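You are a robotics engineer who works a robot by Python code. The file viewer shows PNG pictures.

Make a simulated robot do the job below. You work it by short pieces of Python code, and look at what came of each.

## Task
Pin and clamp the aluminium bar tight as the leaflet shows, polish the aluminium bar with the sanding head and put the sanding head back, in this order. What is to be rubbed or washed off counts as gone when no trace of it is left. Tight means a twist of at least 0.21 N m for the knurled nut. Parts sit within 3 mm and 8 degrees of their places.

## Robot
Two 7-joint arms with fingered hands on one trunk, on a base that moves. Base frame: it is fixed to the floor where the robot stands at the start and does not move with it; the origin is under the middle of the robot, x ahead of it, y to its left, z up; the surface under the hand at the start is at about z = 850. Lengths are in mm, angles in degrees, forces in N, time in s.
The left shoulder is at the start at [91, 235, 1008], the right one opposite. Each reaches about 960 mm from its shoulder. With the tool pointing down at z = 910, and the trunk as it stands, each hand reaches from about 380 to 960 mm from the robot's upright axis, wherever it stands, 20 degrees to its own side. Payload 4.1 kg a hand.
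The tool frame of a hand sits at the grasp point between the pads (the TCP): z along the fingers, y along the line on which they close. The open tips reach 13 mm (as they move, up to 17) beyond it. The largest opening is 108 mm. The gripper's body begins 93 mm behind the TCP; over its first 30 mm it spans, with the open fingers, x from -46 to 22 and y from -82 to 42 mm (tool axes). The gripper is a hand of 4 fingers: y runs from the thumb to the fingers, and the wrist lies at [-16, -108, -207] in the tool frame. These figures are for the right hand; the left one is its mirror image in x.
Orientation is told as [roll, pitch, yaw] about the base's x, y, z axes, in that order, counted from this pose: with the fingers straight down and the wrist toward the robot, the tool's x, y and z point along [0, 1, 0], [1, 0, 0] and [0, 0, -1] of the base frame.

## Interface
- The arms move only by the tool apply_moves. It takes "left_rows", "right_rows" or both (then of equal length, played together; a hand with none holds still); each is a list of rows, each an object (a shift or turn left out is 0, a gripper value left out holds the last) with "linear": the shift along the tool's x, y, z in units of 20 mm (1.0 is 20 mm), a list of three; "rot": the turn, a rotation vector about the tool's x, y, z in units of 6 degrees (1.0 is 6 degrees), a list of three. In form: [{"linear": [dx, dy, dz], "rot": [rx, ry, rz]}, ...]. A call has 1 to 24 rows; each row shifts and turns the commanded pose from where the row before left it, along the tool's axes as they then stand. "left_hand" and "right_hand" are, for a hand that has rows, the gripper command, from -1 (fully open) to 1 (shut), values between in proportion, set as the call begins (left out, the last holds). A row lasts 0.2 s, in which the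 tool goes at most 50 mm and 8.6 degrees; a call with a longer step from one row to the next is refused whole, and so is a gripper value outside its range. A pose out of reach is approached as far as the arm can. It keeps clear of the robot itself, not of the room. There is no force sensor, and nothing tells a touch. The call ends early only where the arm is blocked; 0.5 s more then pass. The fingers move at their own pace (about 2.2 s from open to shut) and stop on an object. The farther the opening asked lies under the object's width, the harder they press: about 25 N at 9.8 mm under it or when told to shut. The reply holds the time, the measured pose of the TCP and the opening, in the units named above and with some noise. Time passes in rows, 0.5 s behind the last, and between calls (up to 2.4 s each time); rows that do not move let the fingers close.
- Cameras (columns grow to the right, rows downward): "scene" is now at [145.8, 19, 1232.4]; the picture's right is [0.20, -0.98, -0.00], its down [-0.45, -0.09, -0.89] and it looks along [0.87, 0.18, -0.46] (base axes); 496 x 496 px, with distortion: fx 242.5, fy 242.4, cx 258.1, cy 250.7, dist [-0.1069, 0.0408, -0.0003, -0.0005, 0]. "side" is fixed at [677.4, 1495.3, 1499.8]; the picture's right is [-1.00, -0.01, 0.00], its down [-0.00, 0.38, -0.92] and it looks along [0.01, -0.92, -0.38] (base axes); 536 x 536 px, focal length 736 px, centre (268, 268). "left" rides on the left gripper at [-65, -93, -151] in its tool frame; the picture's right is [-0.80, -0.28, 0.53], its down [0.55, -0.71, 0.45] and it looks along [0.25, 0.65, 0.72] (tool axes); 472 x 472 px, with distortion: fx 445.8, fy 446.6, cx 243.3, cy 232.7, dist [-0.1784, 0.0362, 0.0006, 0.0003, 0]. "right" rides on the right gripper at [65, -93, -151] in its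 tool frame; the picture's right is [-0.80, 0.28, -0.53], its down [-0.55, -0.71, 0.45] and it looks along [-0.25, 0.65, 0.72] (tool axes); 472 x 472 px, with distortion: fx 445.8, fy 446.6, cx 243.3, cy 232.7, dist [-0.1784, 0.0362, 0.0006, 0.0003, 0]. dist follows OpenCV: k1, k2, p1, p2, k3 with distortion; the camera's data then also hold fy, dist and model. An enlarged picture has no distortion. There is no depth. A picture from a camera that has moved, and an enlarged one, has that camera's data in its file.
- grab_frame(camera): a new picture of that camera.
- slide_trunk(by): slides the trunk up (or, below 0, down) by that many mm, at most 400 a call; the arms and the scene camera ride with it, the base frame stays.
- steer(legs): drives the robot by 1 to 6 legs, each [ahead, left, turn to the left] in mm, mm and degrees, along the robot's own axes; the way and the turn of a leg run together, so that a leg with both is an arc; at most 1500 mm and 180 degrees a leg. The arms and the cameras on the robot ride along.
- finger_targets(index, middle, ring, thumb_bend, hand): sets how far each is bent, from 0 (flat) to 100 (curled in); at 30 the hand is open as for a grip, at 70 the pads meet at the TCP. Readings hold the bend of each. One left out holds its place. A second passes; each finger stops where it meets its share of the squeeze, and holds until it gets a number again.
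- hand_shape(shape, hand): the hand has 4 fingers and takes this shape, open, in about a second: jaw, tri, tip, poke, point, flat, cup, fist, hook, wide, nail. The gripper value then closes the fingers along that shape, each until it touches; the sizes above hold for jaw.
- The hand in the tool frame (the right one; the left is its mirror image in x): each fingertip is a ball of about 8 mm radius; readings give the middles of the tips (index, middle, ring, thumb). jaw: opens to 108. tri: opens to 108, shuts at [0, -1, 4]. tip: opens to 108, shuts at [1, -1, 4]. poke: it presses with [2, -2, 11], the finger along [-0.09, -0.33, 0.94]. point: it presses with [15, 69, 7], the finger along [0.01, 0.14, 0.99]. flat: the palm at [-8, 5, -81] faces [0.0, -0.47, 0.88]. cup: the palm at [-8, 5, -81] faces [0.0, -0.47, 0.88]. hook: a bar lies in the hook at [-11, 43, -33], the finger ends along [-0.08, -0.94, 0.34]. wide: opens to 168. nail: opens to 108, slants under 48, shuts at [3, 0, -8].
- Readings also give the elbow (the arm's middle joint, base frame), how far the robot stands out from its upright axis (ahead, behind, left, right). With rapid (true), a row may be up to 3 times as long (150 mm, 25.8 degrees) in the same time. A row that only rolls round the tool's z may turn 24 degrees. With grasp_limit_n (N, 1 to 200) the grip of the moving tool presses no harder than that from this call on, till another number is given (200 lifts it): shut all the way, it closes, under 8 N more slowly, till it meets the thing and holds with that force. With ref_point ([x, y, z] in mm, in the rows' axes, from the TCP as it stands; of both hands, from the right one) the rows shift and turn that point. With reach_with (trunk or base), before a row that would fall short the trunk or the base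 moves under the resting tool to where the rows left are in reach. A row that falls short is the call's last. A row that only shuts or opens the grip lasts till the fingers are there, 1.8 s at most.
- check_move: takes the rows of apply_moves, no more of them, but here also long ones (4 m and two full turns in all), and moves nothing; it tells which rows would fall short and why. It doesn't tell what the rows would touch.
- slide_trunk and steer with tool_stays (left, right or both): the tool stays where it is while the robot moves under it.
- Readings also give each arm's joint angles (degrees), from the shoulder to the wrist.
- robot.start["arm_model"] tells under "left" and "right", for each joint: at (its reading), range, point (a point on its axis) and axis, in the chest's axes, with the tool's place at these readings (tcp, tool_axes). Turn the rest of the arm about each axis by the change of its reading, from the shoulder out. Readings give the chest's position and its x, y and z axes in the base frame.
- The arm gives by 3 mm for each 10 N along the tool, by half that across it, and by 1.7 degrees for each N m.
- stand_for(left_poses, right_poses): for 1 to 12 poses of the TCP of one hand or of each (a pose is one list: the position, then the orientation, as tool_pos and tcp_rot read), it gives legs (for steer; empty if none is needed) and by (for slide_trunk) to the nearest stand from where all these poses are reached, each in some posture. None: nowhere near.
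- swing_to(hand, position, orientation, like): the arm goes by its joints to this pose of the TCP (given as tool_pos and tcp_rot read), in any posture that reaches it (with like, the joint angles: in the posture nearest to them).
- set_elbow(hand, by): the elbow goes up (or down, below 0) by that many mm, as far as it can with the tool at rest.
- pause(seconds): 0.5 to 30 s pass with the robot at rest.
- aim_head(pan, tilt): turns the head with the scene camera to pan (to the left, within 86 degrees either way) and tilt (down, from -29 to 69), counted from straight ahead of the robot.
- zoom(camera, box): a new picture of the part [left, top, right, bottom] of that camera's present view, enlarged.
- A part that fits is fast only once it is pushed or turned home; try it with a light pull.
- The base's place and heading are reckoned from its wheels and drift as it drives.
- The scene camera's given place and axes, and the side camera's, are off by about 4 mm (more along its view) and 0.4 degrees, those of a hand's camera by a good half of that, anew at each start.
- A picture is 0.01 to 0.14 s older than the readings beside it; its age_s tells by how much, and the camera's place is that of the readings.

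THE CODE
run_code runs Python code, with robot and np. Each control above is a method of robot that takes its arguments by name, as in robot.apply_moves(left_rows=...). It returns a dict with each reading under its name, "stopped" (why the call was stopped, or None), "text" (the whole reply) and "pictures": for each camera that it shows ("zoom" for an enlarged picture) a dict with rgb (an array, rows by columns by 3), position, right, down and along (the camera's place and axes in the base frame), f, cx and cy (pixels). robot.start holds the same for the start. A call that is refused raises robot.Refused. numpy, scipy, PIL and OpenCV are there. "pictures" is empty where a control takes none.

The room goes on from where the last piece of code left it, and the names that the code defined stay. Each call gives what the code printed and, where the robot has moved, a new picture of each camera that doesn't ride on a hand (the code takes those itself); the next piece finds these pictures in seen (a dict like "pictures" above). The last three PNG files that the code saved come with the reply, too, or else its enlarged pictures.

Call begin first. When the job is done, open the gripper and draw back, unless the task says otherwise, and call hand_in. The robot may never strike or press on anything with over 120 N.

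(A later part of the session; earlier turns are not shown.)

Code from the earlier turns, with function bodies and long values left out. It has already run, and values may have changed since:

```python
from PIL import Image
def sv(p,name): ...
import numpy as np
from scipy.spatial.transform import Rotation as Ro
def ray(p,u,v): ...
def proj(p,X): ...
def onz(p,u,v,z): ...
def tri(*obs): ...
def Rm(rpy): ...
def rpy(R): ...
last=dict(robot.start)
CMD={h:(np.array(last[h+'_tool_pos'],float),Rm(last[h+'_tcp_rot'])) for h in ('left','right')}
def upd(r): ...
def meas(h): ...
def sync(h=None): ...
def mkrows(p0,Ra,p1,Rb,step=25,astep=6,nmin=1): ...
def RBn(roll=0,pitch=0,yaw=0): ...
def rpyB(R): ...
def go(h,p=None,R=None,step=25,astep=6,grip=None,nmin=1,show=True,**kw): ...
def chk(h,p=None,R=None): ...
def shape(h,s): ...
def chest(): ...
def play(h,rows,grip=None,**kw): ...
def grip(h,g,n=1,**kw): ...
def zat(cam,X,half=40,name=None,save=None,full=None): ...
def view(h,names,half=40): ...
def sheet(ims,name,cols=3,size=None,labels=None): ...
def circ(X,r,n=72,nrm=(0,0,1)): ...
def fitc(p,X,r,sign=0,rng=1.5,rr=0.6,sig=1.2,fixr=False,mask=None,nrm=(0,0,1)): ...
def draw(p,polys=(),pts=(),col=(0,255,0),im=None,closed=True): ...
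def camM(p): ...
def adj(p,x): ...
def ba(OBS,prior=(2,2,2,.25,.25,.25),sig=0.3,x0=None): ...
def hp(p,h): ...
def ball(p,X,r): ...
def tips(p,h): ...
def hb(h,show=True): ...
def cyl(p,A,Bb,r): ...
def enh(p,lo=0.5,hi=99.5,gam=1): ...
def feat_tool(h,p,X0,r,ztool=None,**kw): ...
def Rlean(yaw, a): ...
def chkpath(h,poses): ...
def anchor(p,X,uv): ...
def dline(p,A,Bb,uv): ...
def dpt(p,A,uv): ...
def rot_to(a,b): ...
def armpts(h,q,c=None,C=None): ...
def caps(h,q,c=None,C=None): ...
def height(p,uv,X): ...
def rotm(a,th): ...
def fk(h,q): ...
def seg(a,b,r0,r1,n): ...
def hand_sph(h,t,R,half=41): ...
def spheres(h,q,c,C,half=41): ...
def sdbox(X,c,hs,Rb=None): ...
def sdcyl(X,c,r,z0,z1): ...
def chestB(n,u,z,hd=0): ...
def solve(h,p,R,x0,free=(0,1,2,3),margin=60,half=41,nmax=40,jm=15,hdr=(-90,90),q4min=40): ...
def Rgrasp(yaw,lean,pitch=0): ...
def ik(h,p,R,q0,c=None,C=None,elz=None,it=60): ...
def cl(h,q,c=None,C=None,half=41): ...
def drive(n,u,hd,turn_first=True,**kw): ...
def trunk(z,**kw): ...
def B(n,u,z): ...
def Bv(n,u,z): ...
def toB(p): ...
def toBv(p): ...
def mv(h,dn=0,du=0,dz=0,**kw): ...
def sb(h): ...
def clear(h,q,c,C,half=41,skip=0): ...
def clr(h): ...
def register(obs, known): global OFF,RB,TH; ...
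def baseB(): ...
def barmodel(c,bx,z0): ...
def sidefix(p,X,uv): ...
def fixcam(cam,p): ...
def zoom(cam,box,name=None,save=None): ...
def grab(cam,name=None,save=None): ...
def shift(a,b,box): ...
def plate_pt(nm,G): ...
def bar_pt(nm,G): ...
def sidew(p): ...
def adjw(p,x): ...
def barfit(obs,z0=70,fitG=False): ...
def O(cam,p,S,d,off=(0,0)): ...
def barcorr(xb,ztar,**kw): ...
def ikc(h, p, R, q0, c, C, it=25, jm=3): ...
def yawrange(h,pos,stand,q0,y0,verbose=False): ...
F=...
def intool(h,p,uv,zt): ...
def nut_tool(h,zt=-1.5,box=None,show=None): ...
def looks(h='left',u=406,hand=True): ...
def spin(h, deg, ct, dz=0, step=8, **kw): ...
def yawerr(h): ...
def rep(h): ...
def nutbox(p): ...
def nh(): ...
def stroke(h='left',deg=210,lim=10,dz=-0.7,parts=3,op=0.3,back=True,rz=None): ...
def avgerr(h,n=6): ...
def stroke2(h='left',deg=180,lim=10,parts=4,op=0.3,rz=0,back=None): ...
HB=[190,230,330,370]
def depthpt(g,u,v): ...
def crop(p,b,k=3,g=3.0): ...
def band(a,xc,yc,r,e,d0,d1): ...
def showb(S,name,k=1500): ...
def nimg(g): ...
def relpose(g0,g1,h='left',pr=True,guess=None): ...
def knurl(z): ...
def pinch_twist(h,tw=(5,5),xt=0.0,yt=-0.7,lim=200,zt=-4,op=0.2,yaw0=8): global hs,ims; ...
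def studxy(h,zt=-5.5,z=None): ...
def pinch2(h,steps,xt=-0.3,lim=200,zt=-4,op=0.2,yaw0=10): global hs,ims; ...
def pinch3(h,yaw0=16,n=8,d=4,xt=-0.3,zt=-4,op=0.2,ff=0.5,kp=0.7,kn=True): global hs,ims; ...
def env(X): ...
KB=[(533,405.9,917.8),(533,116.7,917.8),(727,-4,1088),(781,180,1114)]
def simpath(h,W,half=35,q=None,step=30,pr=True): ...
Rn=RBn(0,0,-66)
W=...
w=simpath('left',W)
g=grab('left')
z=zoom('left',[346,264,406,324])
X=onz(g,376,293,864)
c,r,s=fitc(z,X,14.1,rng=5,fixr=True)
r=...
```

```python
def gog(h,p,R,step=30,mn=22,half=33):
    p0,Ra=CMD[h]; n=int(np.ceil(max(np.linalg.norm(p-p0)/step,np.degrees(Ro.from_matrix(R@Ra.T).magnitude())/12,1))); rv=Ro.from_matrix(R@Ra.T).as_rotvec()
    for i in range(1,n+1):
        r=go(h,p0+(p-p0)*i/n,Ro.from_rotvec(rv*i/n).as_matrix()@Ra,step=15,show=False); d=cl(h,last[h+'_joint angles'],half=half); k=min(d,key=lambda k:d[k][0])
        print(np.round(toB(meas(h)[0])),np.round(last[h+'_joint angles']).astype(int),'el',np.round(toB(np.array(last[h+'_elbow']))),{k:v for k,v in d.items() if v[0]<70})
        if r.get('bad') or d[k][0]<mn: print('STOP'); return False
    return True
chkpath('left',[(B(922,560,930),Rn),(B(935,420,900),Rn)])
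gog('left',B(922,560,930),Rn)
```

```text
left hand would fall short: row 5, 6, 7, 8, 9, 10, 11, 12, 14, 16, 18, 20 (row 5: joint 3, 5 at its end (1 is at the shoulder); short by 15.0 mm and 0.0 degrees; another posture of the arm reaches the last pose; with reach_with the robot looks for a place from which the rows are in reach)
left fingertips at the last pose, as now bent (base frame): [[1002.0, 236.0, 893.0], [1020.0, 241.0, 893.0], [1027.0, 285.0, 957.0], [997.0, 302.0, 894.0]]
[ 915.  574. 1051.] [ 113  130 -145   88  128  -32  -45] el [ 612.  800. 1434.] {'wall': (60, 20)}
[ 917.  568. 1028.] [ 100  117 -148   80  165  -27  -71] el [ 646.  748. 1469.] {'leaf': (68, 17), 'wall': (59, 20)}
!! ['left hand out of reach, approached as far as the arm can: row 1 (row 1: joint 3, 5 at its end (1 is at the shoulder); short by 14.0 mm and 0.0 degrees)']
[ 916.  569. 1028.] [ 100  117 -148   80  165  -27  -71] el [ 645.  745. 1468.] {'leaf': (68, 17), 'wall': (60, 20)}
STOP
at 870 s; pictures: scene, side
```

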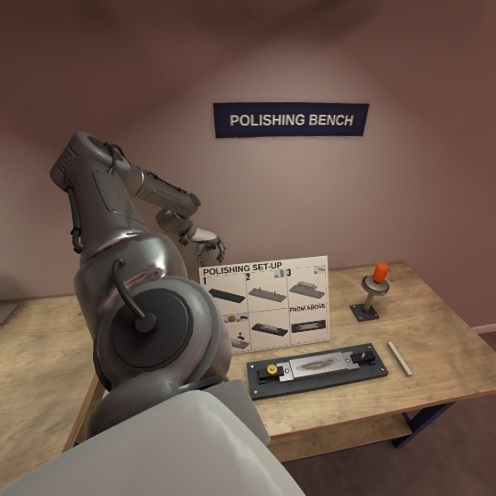

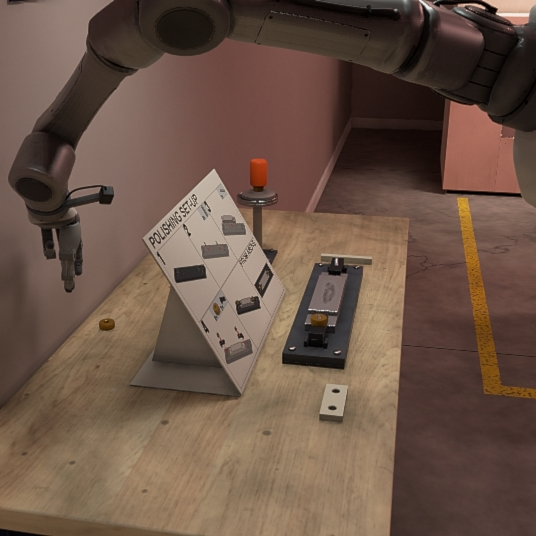

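```python
Rn=RBn(0,0,-68)
W=[(B(915,560,1060),Rn),(B(934,410,1050),Rn),(B(938,405,960),Rn),(B(938,405,863),Rn)]
chkpath('left',W); simpath('left',W,half=33)
```

```text
every row is in reach
left fingertips at the last pose, as now bent (base frame): [[1003.0, 222.0, 859.0], [1020.0, 226.0, 860.0], [1028.0, 269.0, 924.0], [999.0, 288.0, 861.0]]
[ 915.  560. 1060.] e 0.0 [  96  121 -136   85  150  -29  -59] el [ 635.  765. 1471.] (55, 'wall', 20, 2)
[ 934.  410. 1050.] e 0.0 [  72  103 -112   83  146  -21  -42] el [ 680.  661. 1465.] (36, 'wall', 20, 5)
[938. 405. 960.] e 0.0 [ 40  94 -83  74 150 -19 -50] el [ 695.  641. 1395.] (27, 'leaf', 17, 3)
[938. 405. 863.] e 0.0 [ 21  81 -60  62 137 -20 -49] el [ 690.  638. 1296.] (27, 'leaf', 26, 3)
at 870 s; pictures: scene, side
```

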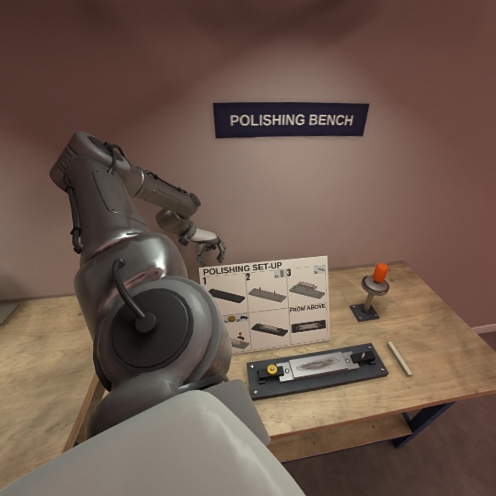

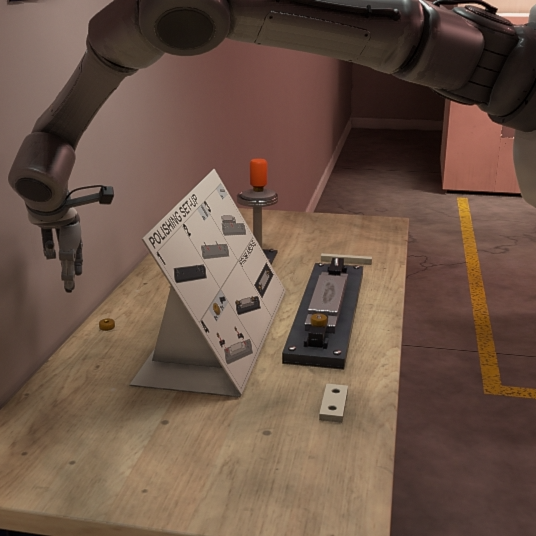

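```python
ok=gog('left',*W[0],step=40) and gog('left',*W[1],step=50) and gog('left',B(937,405,985),Rn,step=35)
sb('left')
sheet([zoom('side',[20,120,240,340]),grab('left')],'a.png',cols=2,size=600)
```

```text
[ 914.  560. 1060.] [  89  121 -131   86  153  -28  -61] el [ 636.  762. 1478.] {'wall': (60, 20)}
[ 919.  523. 1057.] [  90  116 -131   85  154  -26  -59] el [ 650.  737. 1481.] {'wall': (54, 20)}
[ 926.  486. 1055.] [  89  112 -131   84  155  -24  -56] el [ 660.  709. 1477.] {'wall': (48, 20)}
[ 930.  447. 1054.] [  80  108 -121   84  152  -22  -50] el [ 669.  686. 1476.] {'wall': (42, 20)}
[ 934.  410. 1051.] [  81  104 -121   83  149  -21  -45] el [ 679.  659. 1470.] {'wall': (38, 20)}
[ 937.  409. 1020.] [  67  101 -110   80  155  -20  -51] el [ 687.  646. 1449.] {'leaf': (58, 17), 'wall': (37, 20)}
[938. 405. 986.] [  56   98 -100   76  159  -19  -56] el [ 692.  637. 1426.] {'leaf': (36, 17), 'wall': (35, 20)}
left B [938.01 405.06 985.9 ] [ -0.4  -0.3 -67.6] err [1.01 0.06 0.9 ] w 48.2 q [  56.   98. -100.   76.  159.  -19.  -56.] el [ 692.  637. 1426.] t 876.9
at 877 s; pictures: scene, side, a.png
```

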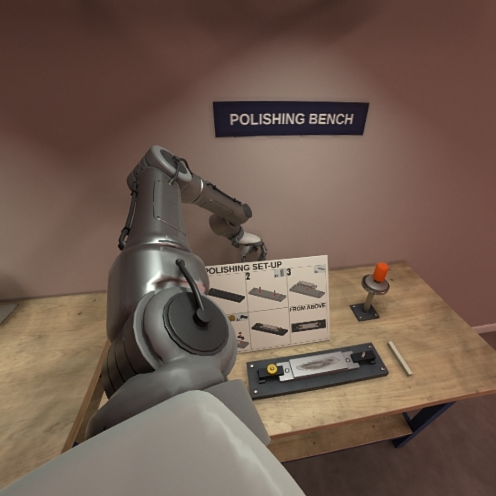

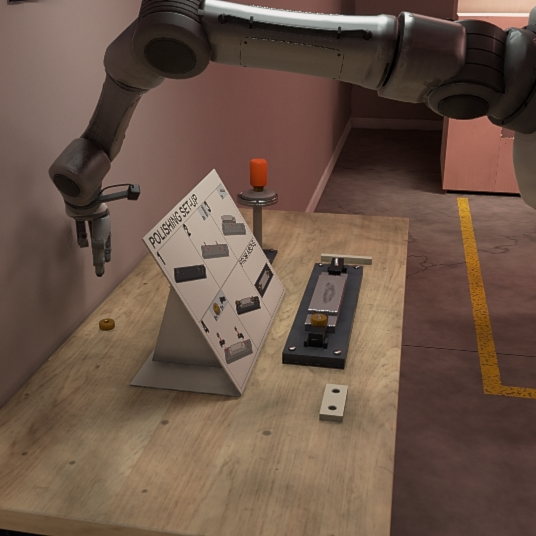

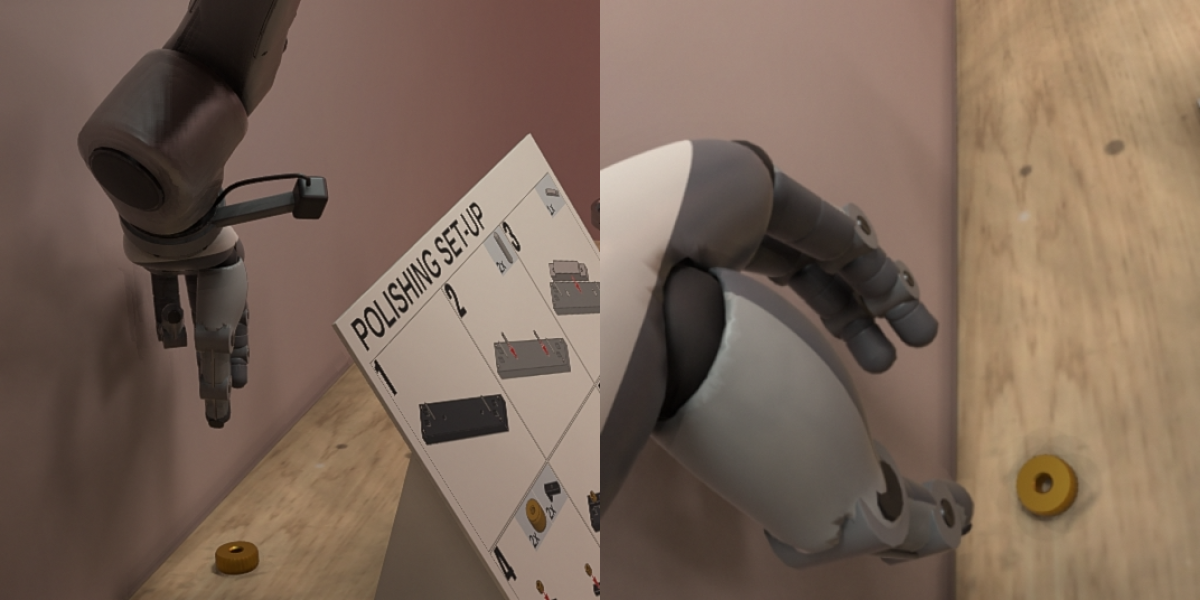

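```python
def nutfit(h,X,half=35,show=None):
    g=grab(h); z=zat(h,X,half,full=g); c,r,s=fitc(z,X,14.1,rng=6,fixr=True); c2,r2,s2=fitc(z,c,5.4,rng=2,fixr=True)
    t,R=hp(z,h); print('nut',toB(c),toB(c2),'tool',R.T@(c2-t),'score %.2f %.2f'%(s,s2))
    if show is not None: show.append(draw(z,[circ(c,14.1),circ(c2,5.4)]))
    return c2,R.T@(c2-t)
sh=[]; F['nut2'],ct=nutfit('left',F['nut2'],show=sh)
ok=gog('left',B(937,405,903),Rn,step=28); sb('left')
F['nut2'],ct=nutfit('left',F['nut2'],half=55,show=sh)
sheet(sh+[zoom('side',[30,170,210,350]),zoom('side',[77,280,137,340])],'a.png',cols=2,size=500)
```

```text
nut [939.72 406.68 864.  ] [939.71 406.69 864.  ] tool [  0.52  -0.06 120.56] score 0.63 0.82
[939. 405. 957.] [ 45  95 -89  74 157 -19 -55] el [ 697.  636. 1400.] {'leaf': (26, 17), 'wall': (34, 20)}
[938. 405. 932.] [ 36  92 -80  71 154 -18 -55] el [ 693.  638. 1377.] {'leaf': (26, 17), 'gusset': (67, 17), 'wall': (35, 20)}
[938. 405. 903.] [ 29  89 -72  70 148 -18 -52] el [ 696.  639. 1348.] {'leaf': (40, 17), 'gusset': (59, 17), 'wall': (35, 20)}
left B [937.57 405.29 903.1 ] [ -0.5  -0.3 -67.6] err [0.57 0.29 0.1 ] w 48.3 q [ 29.  89. -72.  70. 148. -18. -52.] el [ 696.  639. 1348.] t 879.5
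nut [940.51 404.22 864.  ] [940.49 404.22 864.  ] tool [ 0.83  1.43 40.8 ] score 0.56 0.64
at 879 s; pictures: scene, side, a.png
```

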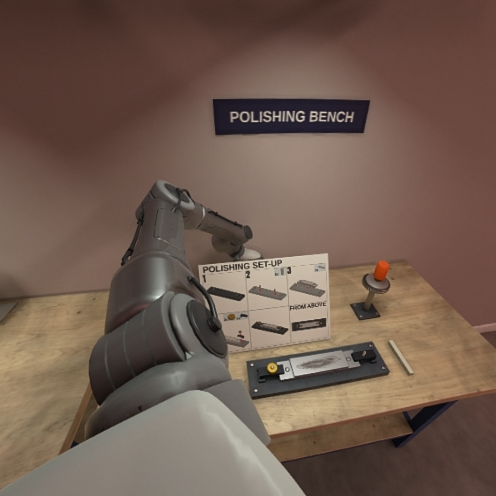

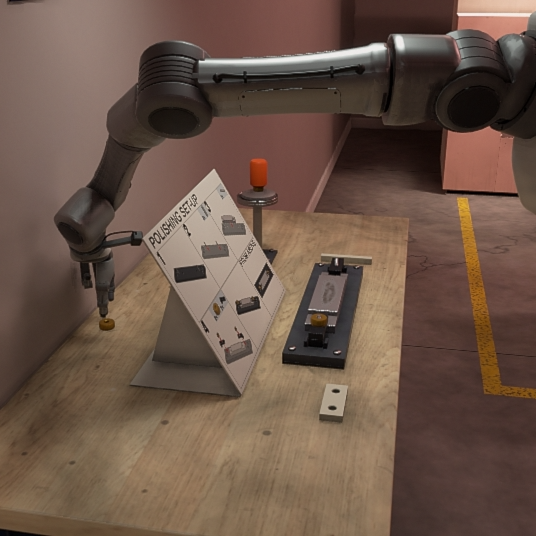

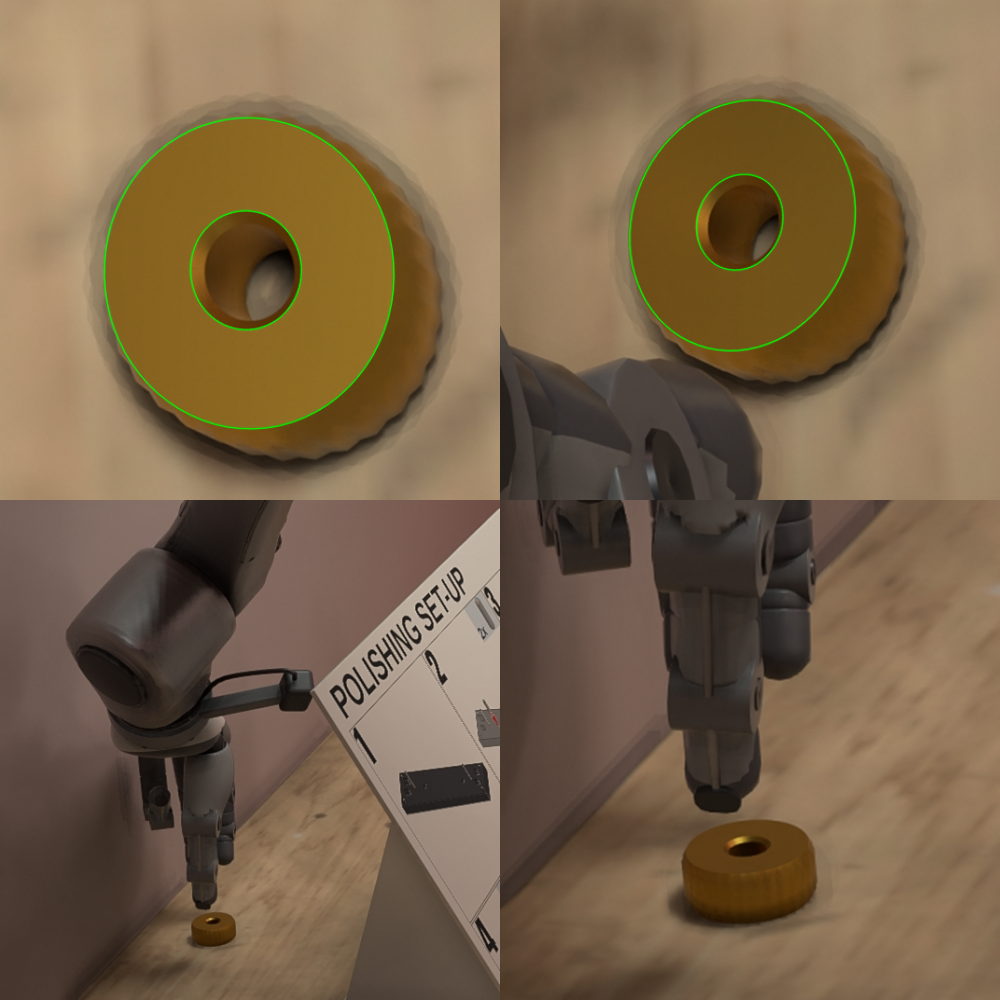

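```python
p,R=CMD['left']; tgt=p+R@np.array([0.6,0.6,0]); tgt[2]=872
ok=gog('left',tgt,Rn,step=16); sb('left')
sh=[]; F['nut2'],ct=nutfit('left',F['nut2'],half=60,show=sh)
sheet(sh+[zoom('side',[87,300,127,340]),zoom('side',[50,130,210,290])],'a.png',cols=3,size=450)
```

```text
[938. 405. 888.] [ 25  85 -66  66 145 -19 -52] el [ 695.  638. 1332.] {'leaf': (48, 17), 'gusset': (57, 17), 'wall': (34, 20)}
[940. 406. 873.] [ 22  82 -62  63 142 -20 -52] el [ 694.  637. 1311.] {'leaf': (40, 25), 'gusset': (54, 30), 'wall': (32, 20)}
left B [940.08 406.08 872.8 ] [ -0.4  -0.3 -67.6] err [2.3  1.41 0.8 ] w 48.3 q [ 22.  82. -62.  63. 142. -20. -52.] el [ 694.  637. 1311.] t 881.4
nut [938.84 405.98 864.  ] [938.94 405.91 864.  ] tool [-1.35  0.36  9.02] score 0.60 0.60
at 881 s; pictures: scene, side, a.png
```

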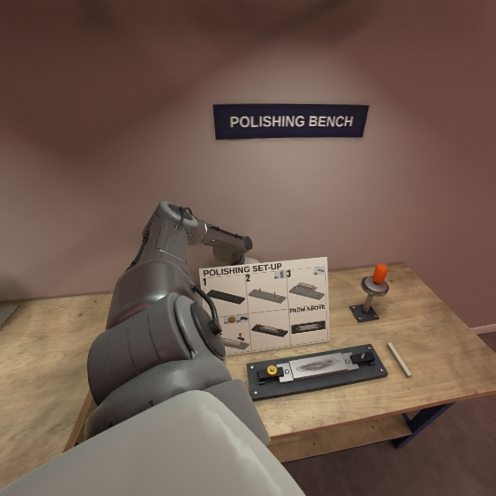

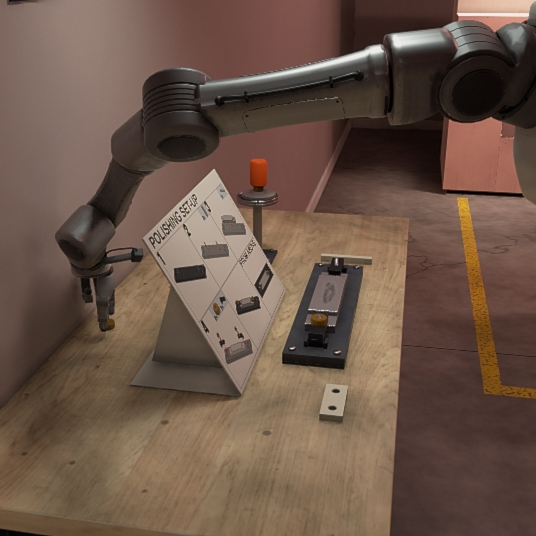

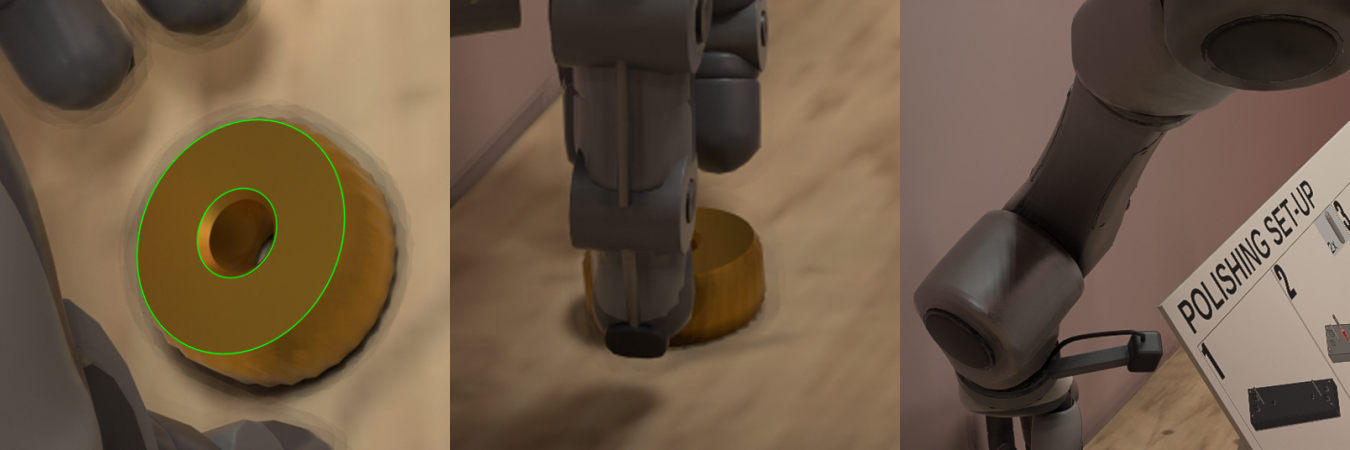

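```python
p,R=CMD['left']; go('left',p+R@np.array([-1.6,0,0])+[0,0,-4],step=4)
NB=[87,305,127,345]; Zs=[zoom('side',NB)]
for k in range(3):
    mv('left',dz=-2); Zs.append(zoom('side',NB))
sh=[]; F['nut2'],ct=nutfit('left',F['nut2'],half=60,show=sh); clr('left')
sheet(Zs+sh,'a.png',cols=3,size=400)
```

```text
left B [936.96 404.69 868.6 ] [ -0.4  -0.3 -67.6] err [0.66 0.62 0.6 ] w 48.3 q [ 22.  82. -62.  64. 142. -19. -52.] el [ 692.  640. 1308.] t 882.0
left B [937.92 404.33 866.6 ] [ -0.4  -0.3 -67.6] err [1.62 0.26 0.6 ] w 48.3 q [ 22.  82. -62.  63. 142. -19. -52.] el [ 694.  636. 1308.] t 882.8
left B [938.22 404.38 864.5 ] [ -0.4  -0.3 -67.6] err [1.92 0.31 0.5 ] w 48.3 q [ 22.  81. -61.  63. 142. -19. -52.] el [ 692.  636. 1303.] t 883.2
left B [937.24 404.84 862.5 ] [ -0.4  -0.3 -67.6] err [0.94 0.77 0.5 ] w 48.3 q [ 22.  81. -61.  62. 142. -19. -52.] el [ 690.  635. 1303.] t 883.8
nut [938.86 404.91 864.  ] [938.98 404.84 864.  ] tool [ 0.95 -0.57 -1.41] score 0.62 0.63
   clear {'leaf': (33, 26), 'gusset': (50, 30), 'wall': (34, 20), 'table': (159, 21), 'sander': (365, 1)}
at 884 s; pictures: scene, side, a.png
```

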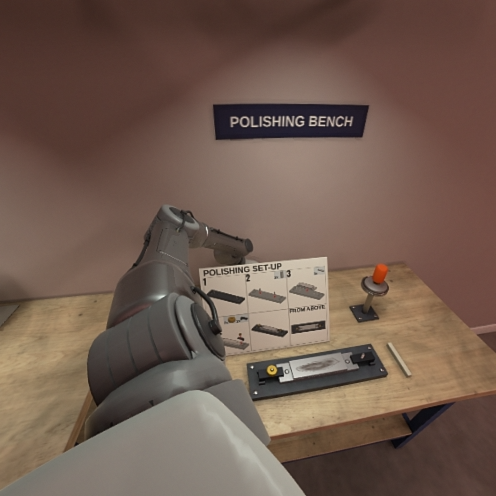

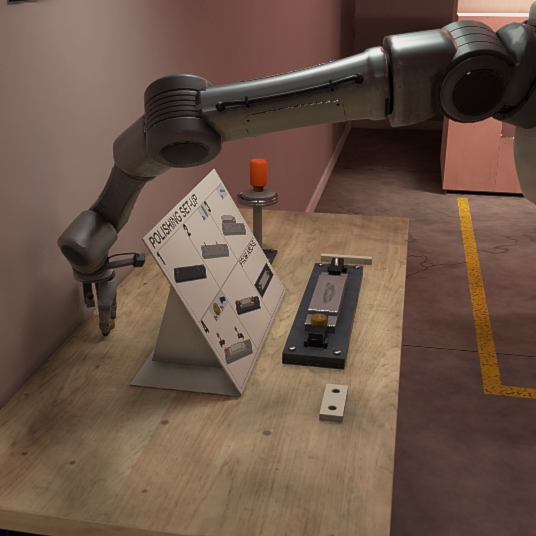

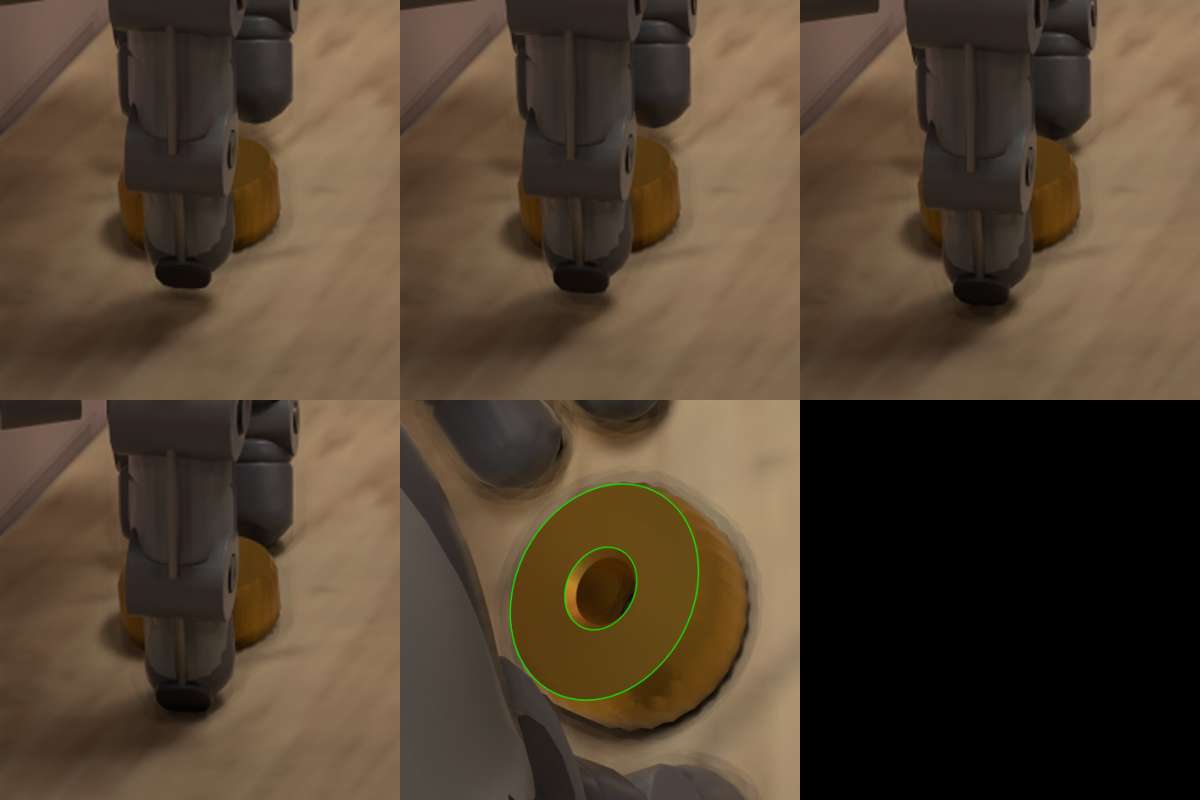

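```python
grip('left',1,grasp_limit_n=10); grip('left',1,n=3); Zs=[zoom('side',NB),zoom('left',HB)]
mv('left',dz=8,step=3); mv('left',dz=17,step=6); grip('left',1)
sh=[]; print(nut_tool('left',zt=-1.4,show=sh)); Zs+=[zoom('side',[87,292,127,332])]+sh
sheet(Zs,'a.png',cols=2,size=450)
```

```text
grip 1 w 23.8 [[-8.5, 15.7, 3.4], [8.7, 17.4, 3.8], [27.4, -8.2, -61.6], [0.8, -22.3, 2.5]] [64.0, 63.0, 96.0, 59.0]
grip 1 w 21.6 [[-10.2, 14.6, 4.9], [10.3, 18.1, 4.8], [27.3, -4.9, -70.0], [0.8, -22.3, 2.5]] [64.0, 63.0, 100.0, 59.0]
left B [936.   404.35 872.6 ] [ -0.3  -0.3 -67.6] err [-0.3   0.28  2.6 ] w 22.3 q [ 22.  82. -62.  64. 142. -19. -51.] el [ 691.  636. 1312.] t 887.5
left B [937.49 403.86 888.7 ] [ -0.3  -0.3 -67.6] err [ 1.19 -0.21  1.7 ] w 21.3 q [ 23.  85. -63.  67. 141. -18. -49.] el [ 693.  641. 1328.] t 888.6
grip 1 w 21.8 [[-10.1, 14.8, 4.0], [9.8, 17.0, 4.2], [27.3, -4.3, -71.3], [0.8, -22.3, 2.5]] [64.0, 63.0, 100.0, 59.0]
[ 1.14 -1.76 -1.41]
at 889 s; pictures: scene, side, a.png
```

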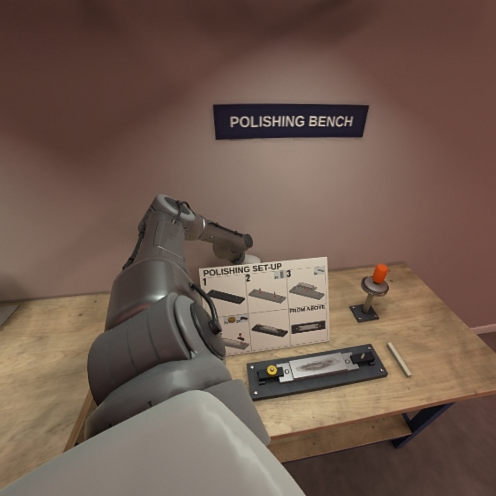

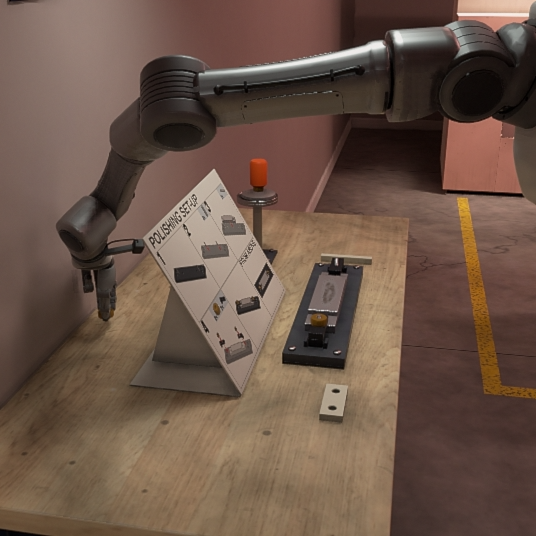

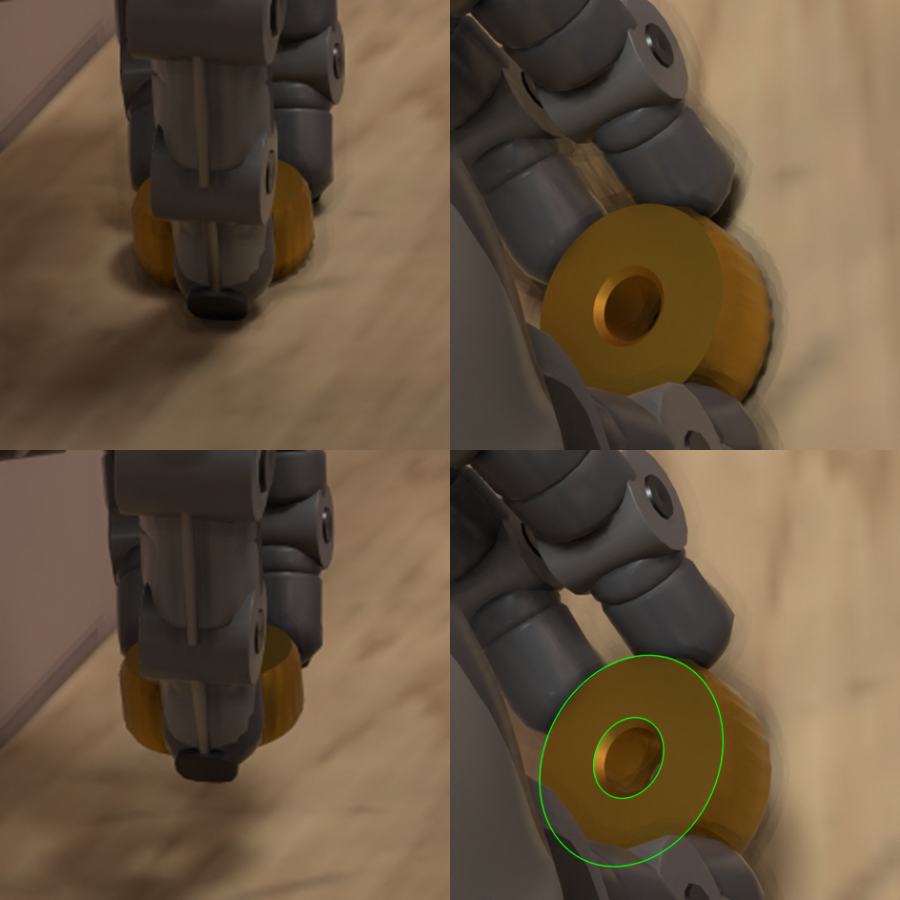

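```python
W=[(B(937,405,990),Rn),(B(928,405,1070),Rn),(B(900,405,1175),Rn),(B(700,290,1175),RBn(0,0,-72)),(B(440,10,1150),RBn(0,0,-78))]
chkpath('left',W); w=simpath('left',W,half=22)
if w>22:
    for (p,R),st in zip(W,(35,45,55,80,100)):
        if not gog('left',p,R,step=st,half=22): break
        print('  w',last['left_gripper_width'])
sh=[]; print(nut_tool('left',zt=-1.4,show=sh)); sheet(sh,'a.png')
```

```text
every row is in reach
left fingertips at the last pose, as now bent (base frame): [[446.0, -80.0, 1148.0], [466.0, -80.0, 1149.0], [482.0, -58.0, 1224.0], [455.0, -42.0, 1150.0]]
[937. 405. 990.] e 0.0 [ 24  97 -61  80 131 -20 -33] el [ 690.  670. 1404.] (25, 'leaf', 17, 2)
[ 928.  405. 1070.] e 0.0 [ 25 106 -60  88 129 -22 -26] el [ 675.  689. 1462.] (38, 'wall', 20, 1)
[ 900.  405. 1175.] e 0.0 [ 30 118 -58  98 128 -27 -19] el [ 642.  714. 1530.] (52, 'wall', 20, 1)
[ 700.  290. 1175.] e 0.0 [ 21 117 -46 132  60 -27  56] el [ 645.  705. 1531.] (37, 'gusset', 6, 6)
[ 440.   10. 1150.] e 0.0 [ 59  51 -57 118  44 -81  66] el [ 641.  383. 1289.] (80, 'leaf', 6, 1)
[937. 406. 922.] [ 24  90 -65  72 140 -18 -45] el [ 695.  649. 1357.] {'leaf': (30, 17), 'gusset': (65, 17), 'wall': (35, 20)}
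[939. 405. 957.] [ 26  94 -66  76 138 -18 -41] el [ 694.  659. 1383.] {'leaf': (26, 17), 'wall': (34, 20)}
[938. 405. 991.] [ 28  98 -67  80 136 -19 -37] el [ 690.  665. 1411.] {'leaf': (42, 17), 'wall': (34, 20)}
  w 22.0
[ 933.  406. 1030.] [ 30 103 -67  85 134 -20 -33] el [ 680.  677. 1445.] {'wall': (39, 20)}
[ 930.  405. 1070.] [ 31 107 -66  89 132 -22 -28] el [ 672.  686. 1470.] {'wall': (44, 20)}
  w 22.6
[ 914.  407. 1123.] [ 32 113 -64  95 129 -24 -23] el [ 658.  701. 1500.] {'wall': (59, 20)}
[ 900.  406. 1178.] [ 34 118 -62  98 128 -27 -19] el [ 640.  719. 1531.] {}
  w 23.0
[ 835.  367. 1176.] [ 30 121 -58 114 106 -21   6] el [ 628.  718. 1545.] {'leaf': (69, 9)}
[ 767.  328. 1177.] [ 26 121 -54 124  78 -19  36] el [ 626.  717. 1548.] {'leaf': (54, 3), 'gusset': (39, 9)}
[ 701.  289. 1176.] [ 28 117 -53 132  60 -27  55] el [ 641.  711. 1530.] {'gusset': (65, 6)}
  w 22.1
[ 637.  218. 1170.] [ 34 101 -46 135  56 -49  60] el [ 685.  660. 1445.] {}
[ 570.  148. 1164.] [ 45  83 -50 134  52 -66  64] el [ 706.  569. 1369.] {}
[ 509.   78. 1158.] [ 53  67 -54 128  48 -76  66] el [ 686.  474. 1319.] {}
[ 444.    6. 1152.] [ 61  53 -59 119  45 -80  67] el [ 648.  386. 1299.] {}
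  w 20.6
[ 1.08 -2.   -1.42]
at 912 s; pictures: scene, side, a.png
```

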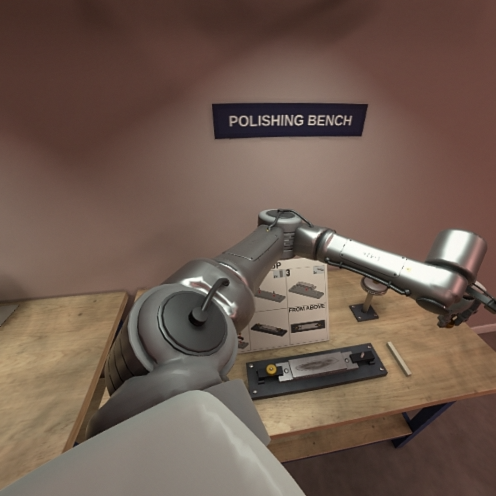

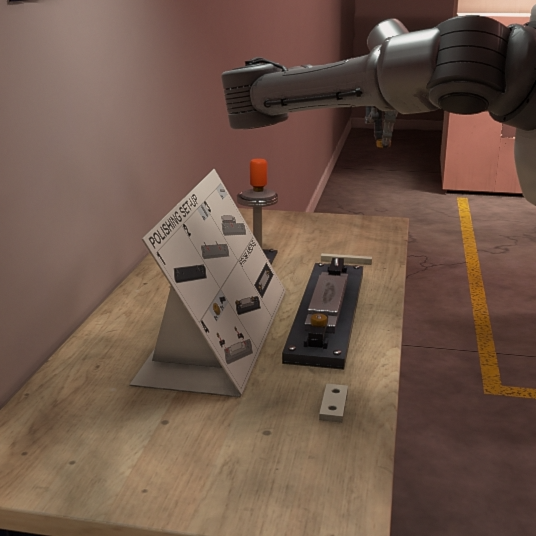

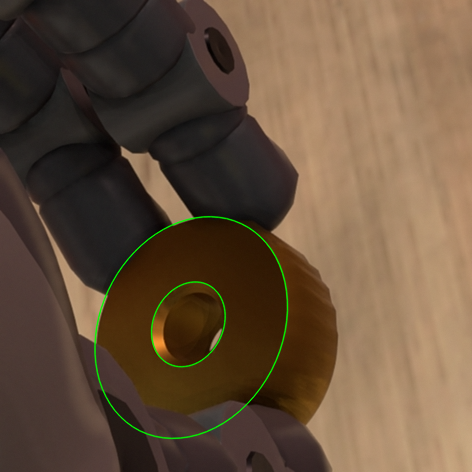

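```python
drive(-130,450,baseB()[2]); print(last['left_gripper_width'])
drive(-130,150,0); upd(robot.aim_head(pan=0,tilt=45)); trunk(1260); sb('left'); clr('left')
g=grab('scene'); K=[B(533,405.9,917.8),B(533,116.7,917.8),B(727,-4,1088),B(781,180,1114)]
Z=[zat('scene',X,22,full=g) for X in K]
sheet([draw(z,pts=[X]) for z,X in zip(Z,K)],'a.png',cols=2); print(nut_tool('left',zt=-1.4))
```

```text
base [-124.33  454.63  -68.6 ] []
20.6
base [-143.67  154.36   -2.9 ] []
chest [-138.52  153.12 1259.5 ]
left B [ 519.24  272.37 1047.3 ] [ -0.1  -0.2 -11.4] err [0. 0. 0.] w 22.3 q [ 61.  53. -59. 119.  46. -80.  67.] el [ 255.  610. 1195.] t 923.5
   clear {'leaf': (145, 6), 'gusset': (146, 6), 'wall': (523, 21), 'table': (275, 34), 'sander': (253, 0)}
[ 1.24 -1.32 -1.4 ]
at 924 s; pictures: scene, side, a.png
```

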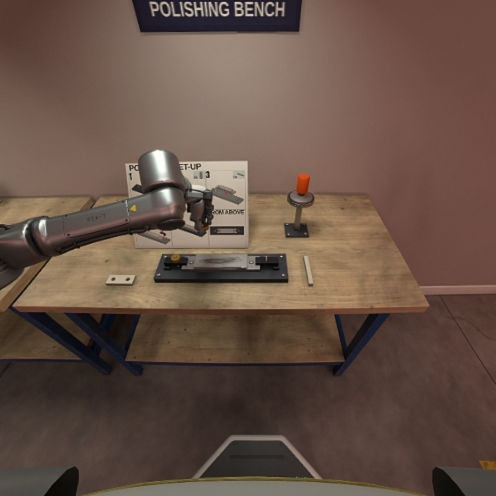

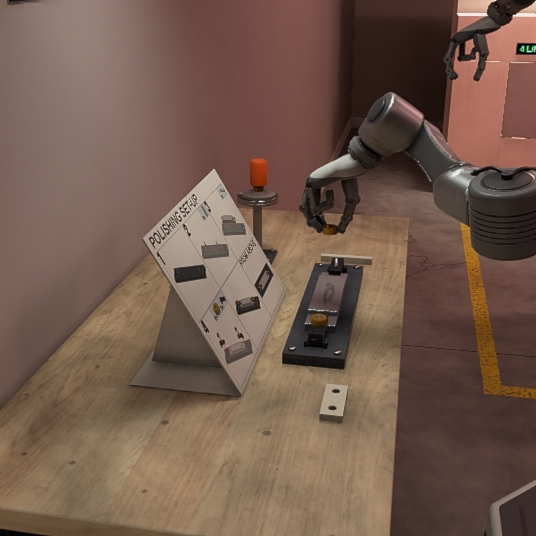

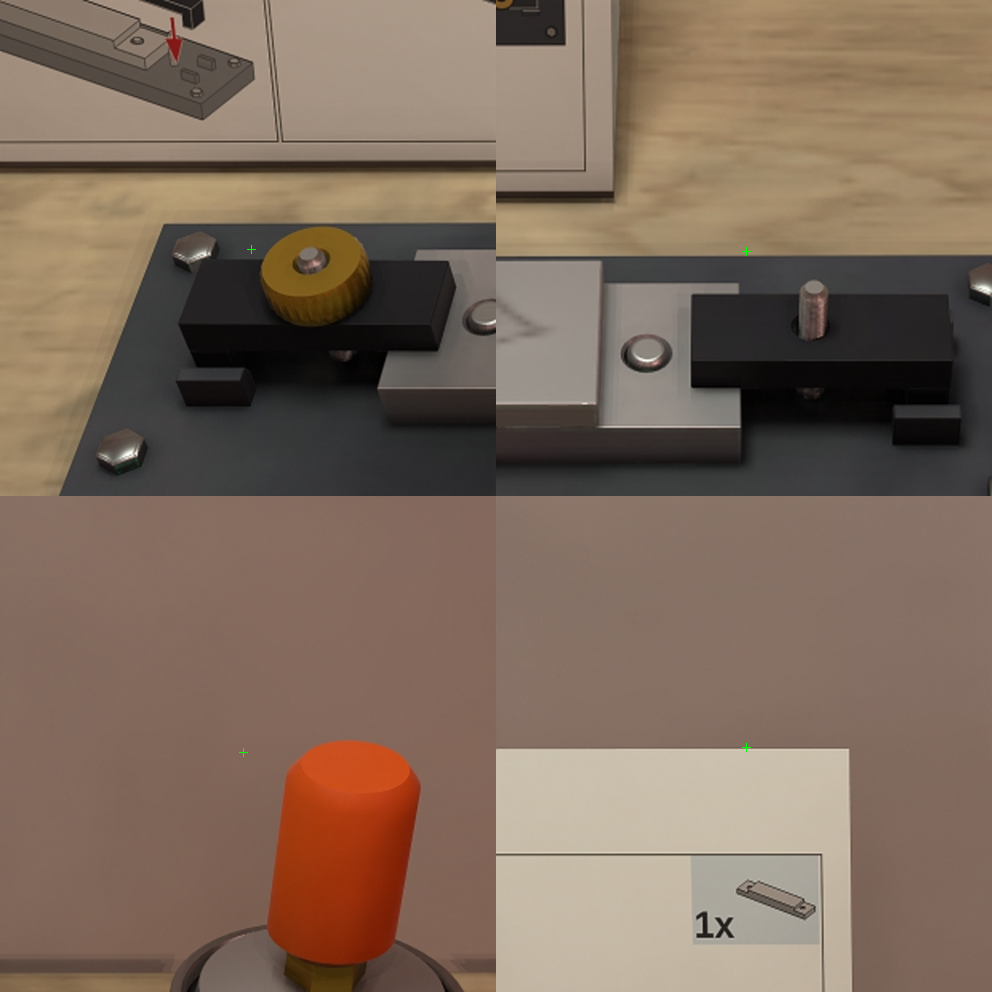

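```python
uv=[(310,254),(813-496,286),(355,766-496),(849-496,749-496)]
obs=[onz(z,*p_,k[2]) for z,p_,k in zip(Z,uv,KB)]
register(obs[:2],KB[:2]); print([toB(o) for o in obs],baseB())
trunk(1205)
R0=RBn(0,0,0)
chkpath('left',[(B(533,117,975),R0),(B(533,117,915),R0),(B(533,117,915),RBn(0,0,50)),(B(533,117,915),RBn(0,0,-50)),(B(533,117,915),RBn(0,0,-150))])
go('left',B(533,117,985),R0); go('left',B(533,117,965),R0); clr('left')
F['studR']=B(533,116.7,917.8); F['pinR']=B(533,163.2,891)
g=grab('left')
sheet([draw(g,pts=[F['studR'],F['pinR']]),zoom('side',[308,225,368,285]),zat('scene',B(533,117,930),22)],'a.png',cols=3)
```

```text
TH -10.938036608173032 OFF [-3.24  1.74  0.  ] res [[-0.0, 0.3], [0.0, -0.3]]
[array([533.  , 406.17, 917.8 ]), array([533.  , 116.43, 917.8 ]), array([ 736.99,  -10.4 , 1088.  ]), array([ 790.68,  176.53, 1114.  ])] [-130.67  145.1    -0.46]
chest [-127.77  144.34 1205.8 ]
every row is in reach
left fingertips at the last pose, as now bent (base frame): [[527.0, 23.0, 910.0], [526.0, 3.0, 910.0], [551.0, -11.0, 985.0], [565.0, 18.0, 911.0]]
left B [533.79 117.27 984.  ] [ 0.3   0.   -0.36] err [ 0.79  0.27 -1.  ] w 21.9 q [ 70.  28. -65. 105.  39. -94.  83.] el [ 325.  457. 1120.] t 926.7
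left B [532.   117.03 963.9 ] [ 0.2  -0.   -0.46] err [-1.    0.03 -1.1 ] w 21.9 q [ 68.  28. -66. 105.  37. -92.  83.] el [ 322.  457. 1108.] t 927.5
   clear {'leaf': (102, 6), 'gusset': (144, 6), 'wall': (515, 21), 'table': (177, 34), 'sander': (123, 1)}
at 928 s; pictures: scene, side, a.png
```

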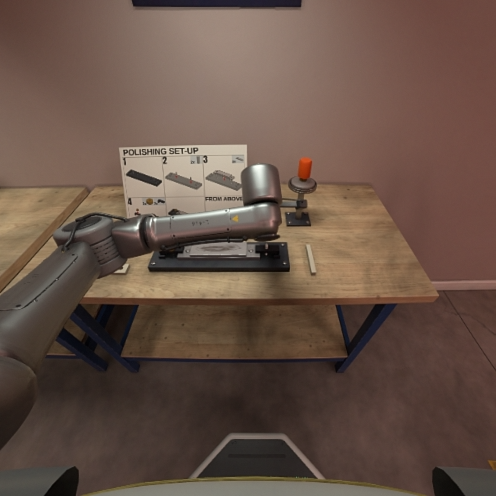

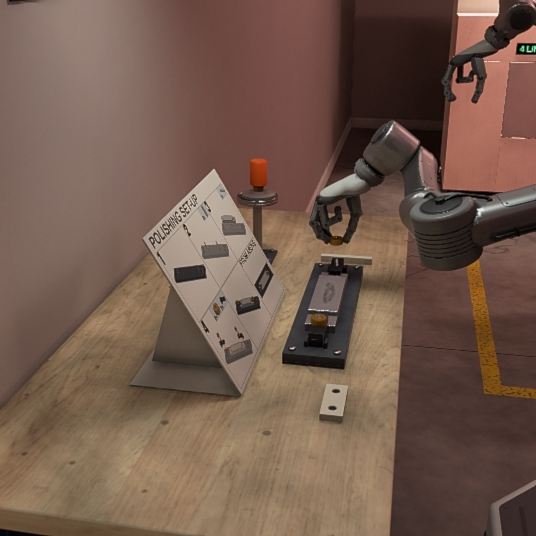

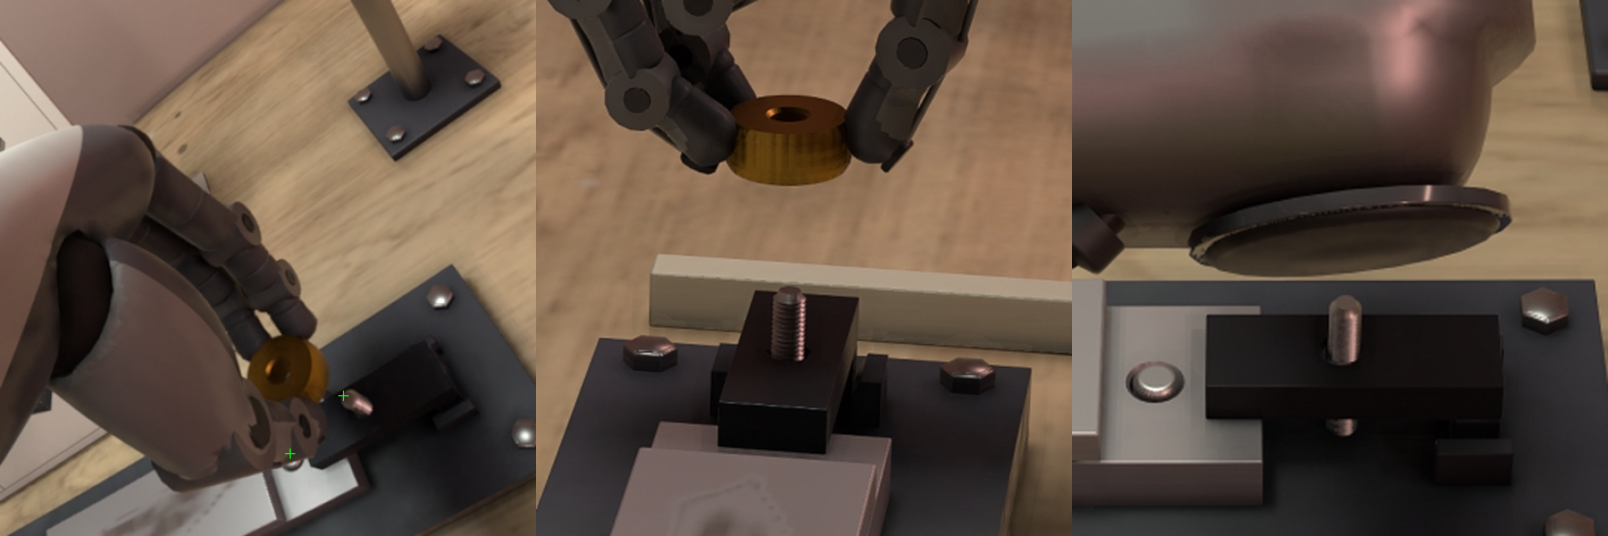

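```python
z=zat('left',F['studR'],30); zs_=draw(z,pts=[F['studR']])
nt=nut_tool('left',zt=-1.4); print(nt)
spin('left',-45,nt); go('left',CMD['left'][0]+[0,0,-22]); clr('left')
S=zoom('side',[316,232,356,272]); Cn=zat('scene',B(533,117,928),14); H=zoom('left',[200,250,350,400])
sheet([zs_,S,Cn,H],'a.png',cols=2,size=536)
```

```text
[ 1.32 -1.17 -1.4 ]
left B [534.09 118.35 941.3 ] [ 0.1   0.1  44.84] err [ 0.5   0.13 -1.7 ] w 21.3 q [  77.   19.  -75.   92.   49. -111.  127.] el [ 336.  385. 1142.] t 930.7
   clear {'leaf': (96, 0), 'gusset': (141, 3), 'wall': (498, 21), 'table': (204, 34), 'sander': (153, 2)}
at 931 s; pictures: scene, side, a.png
```

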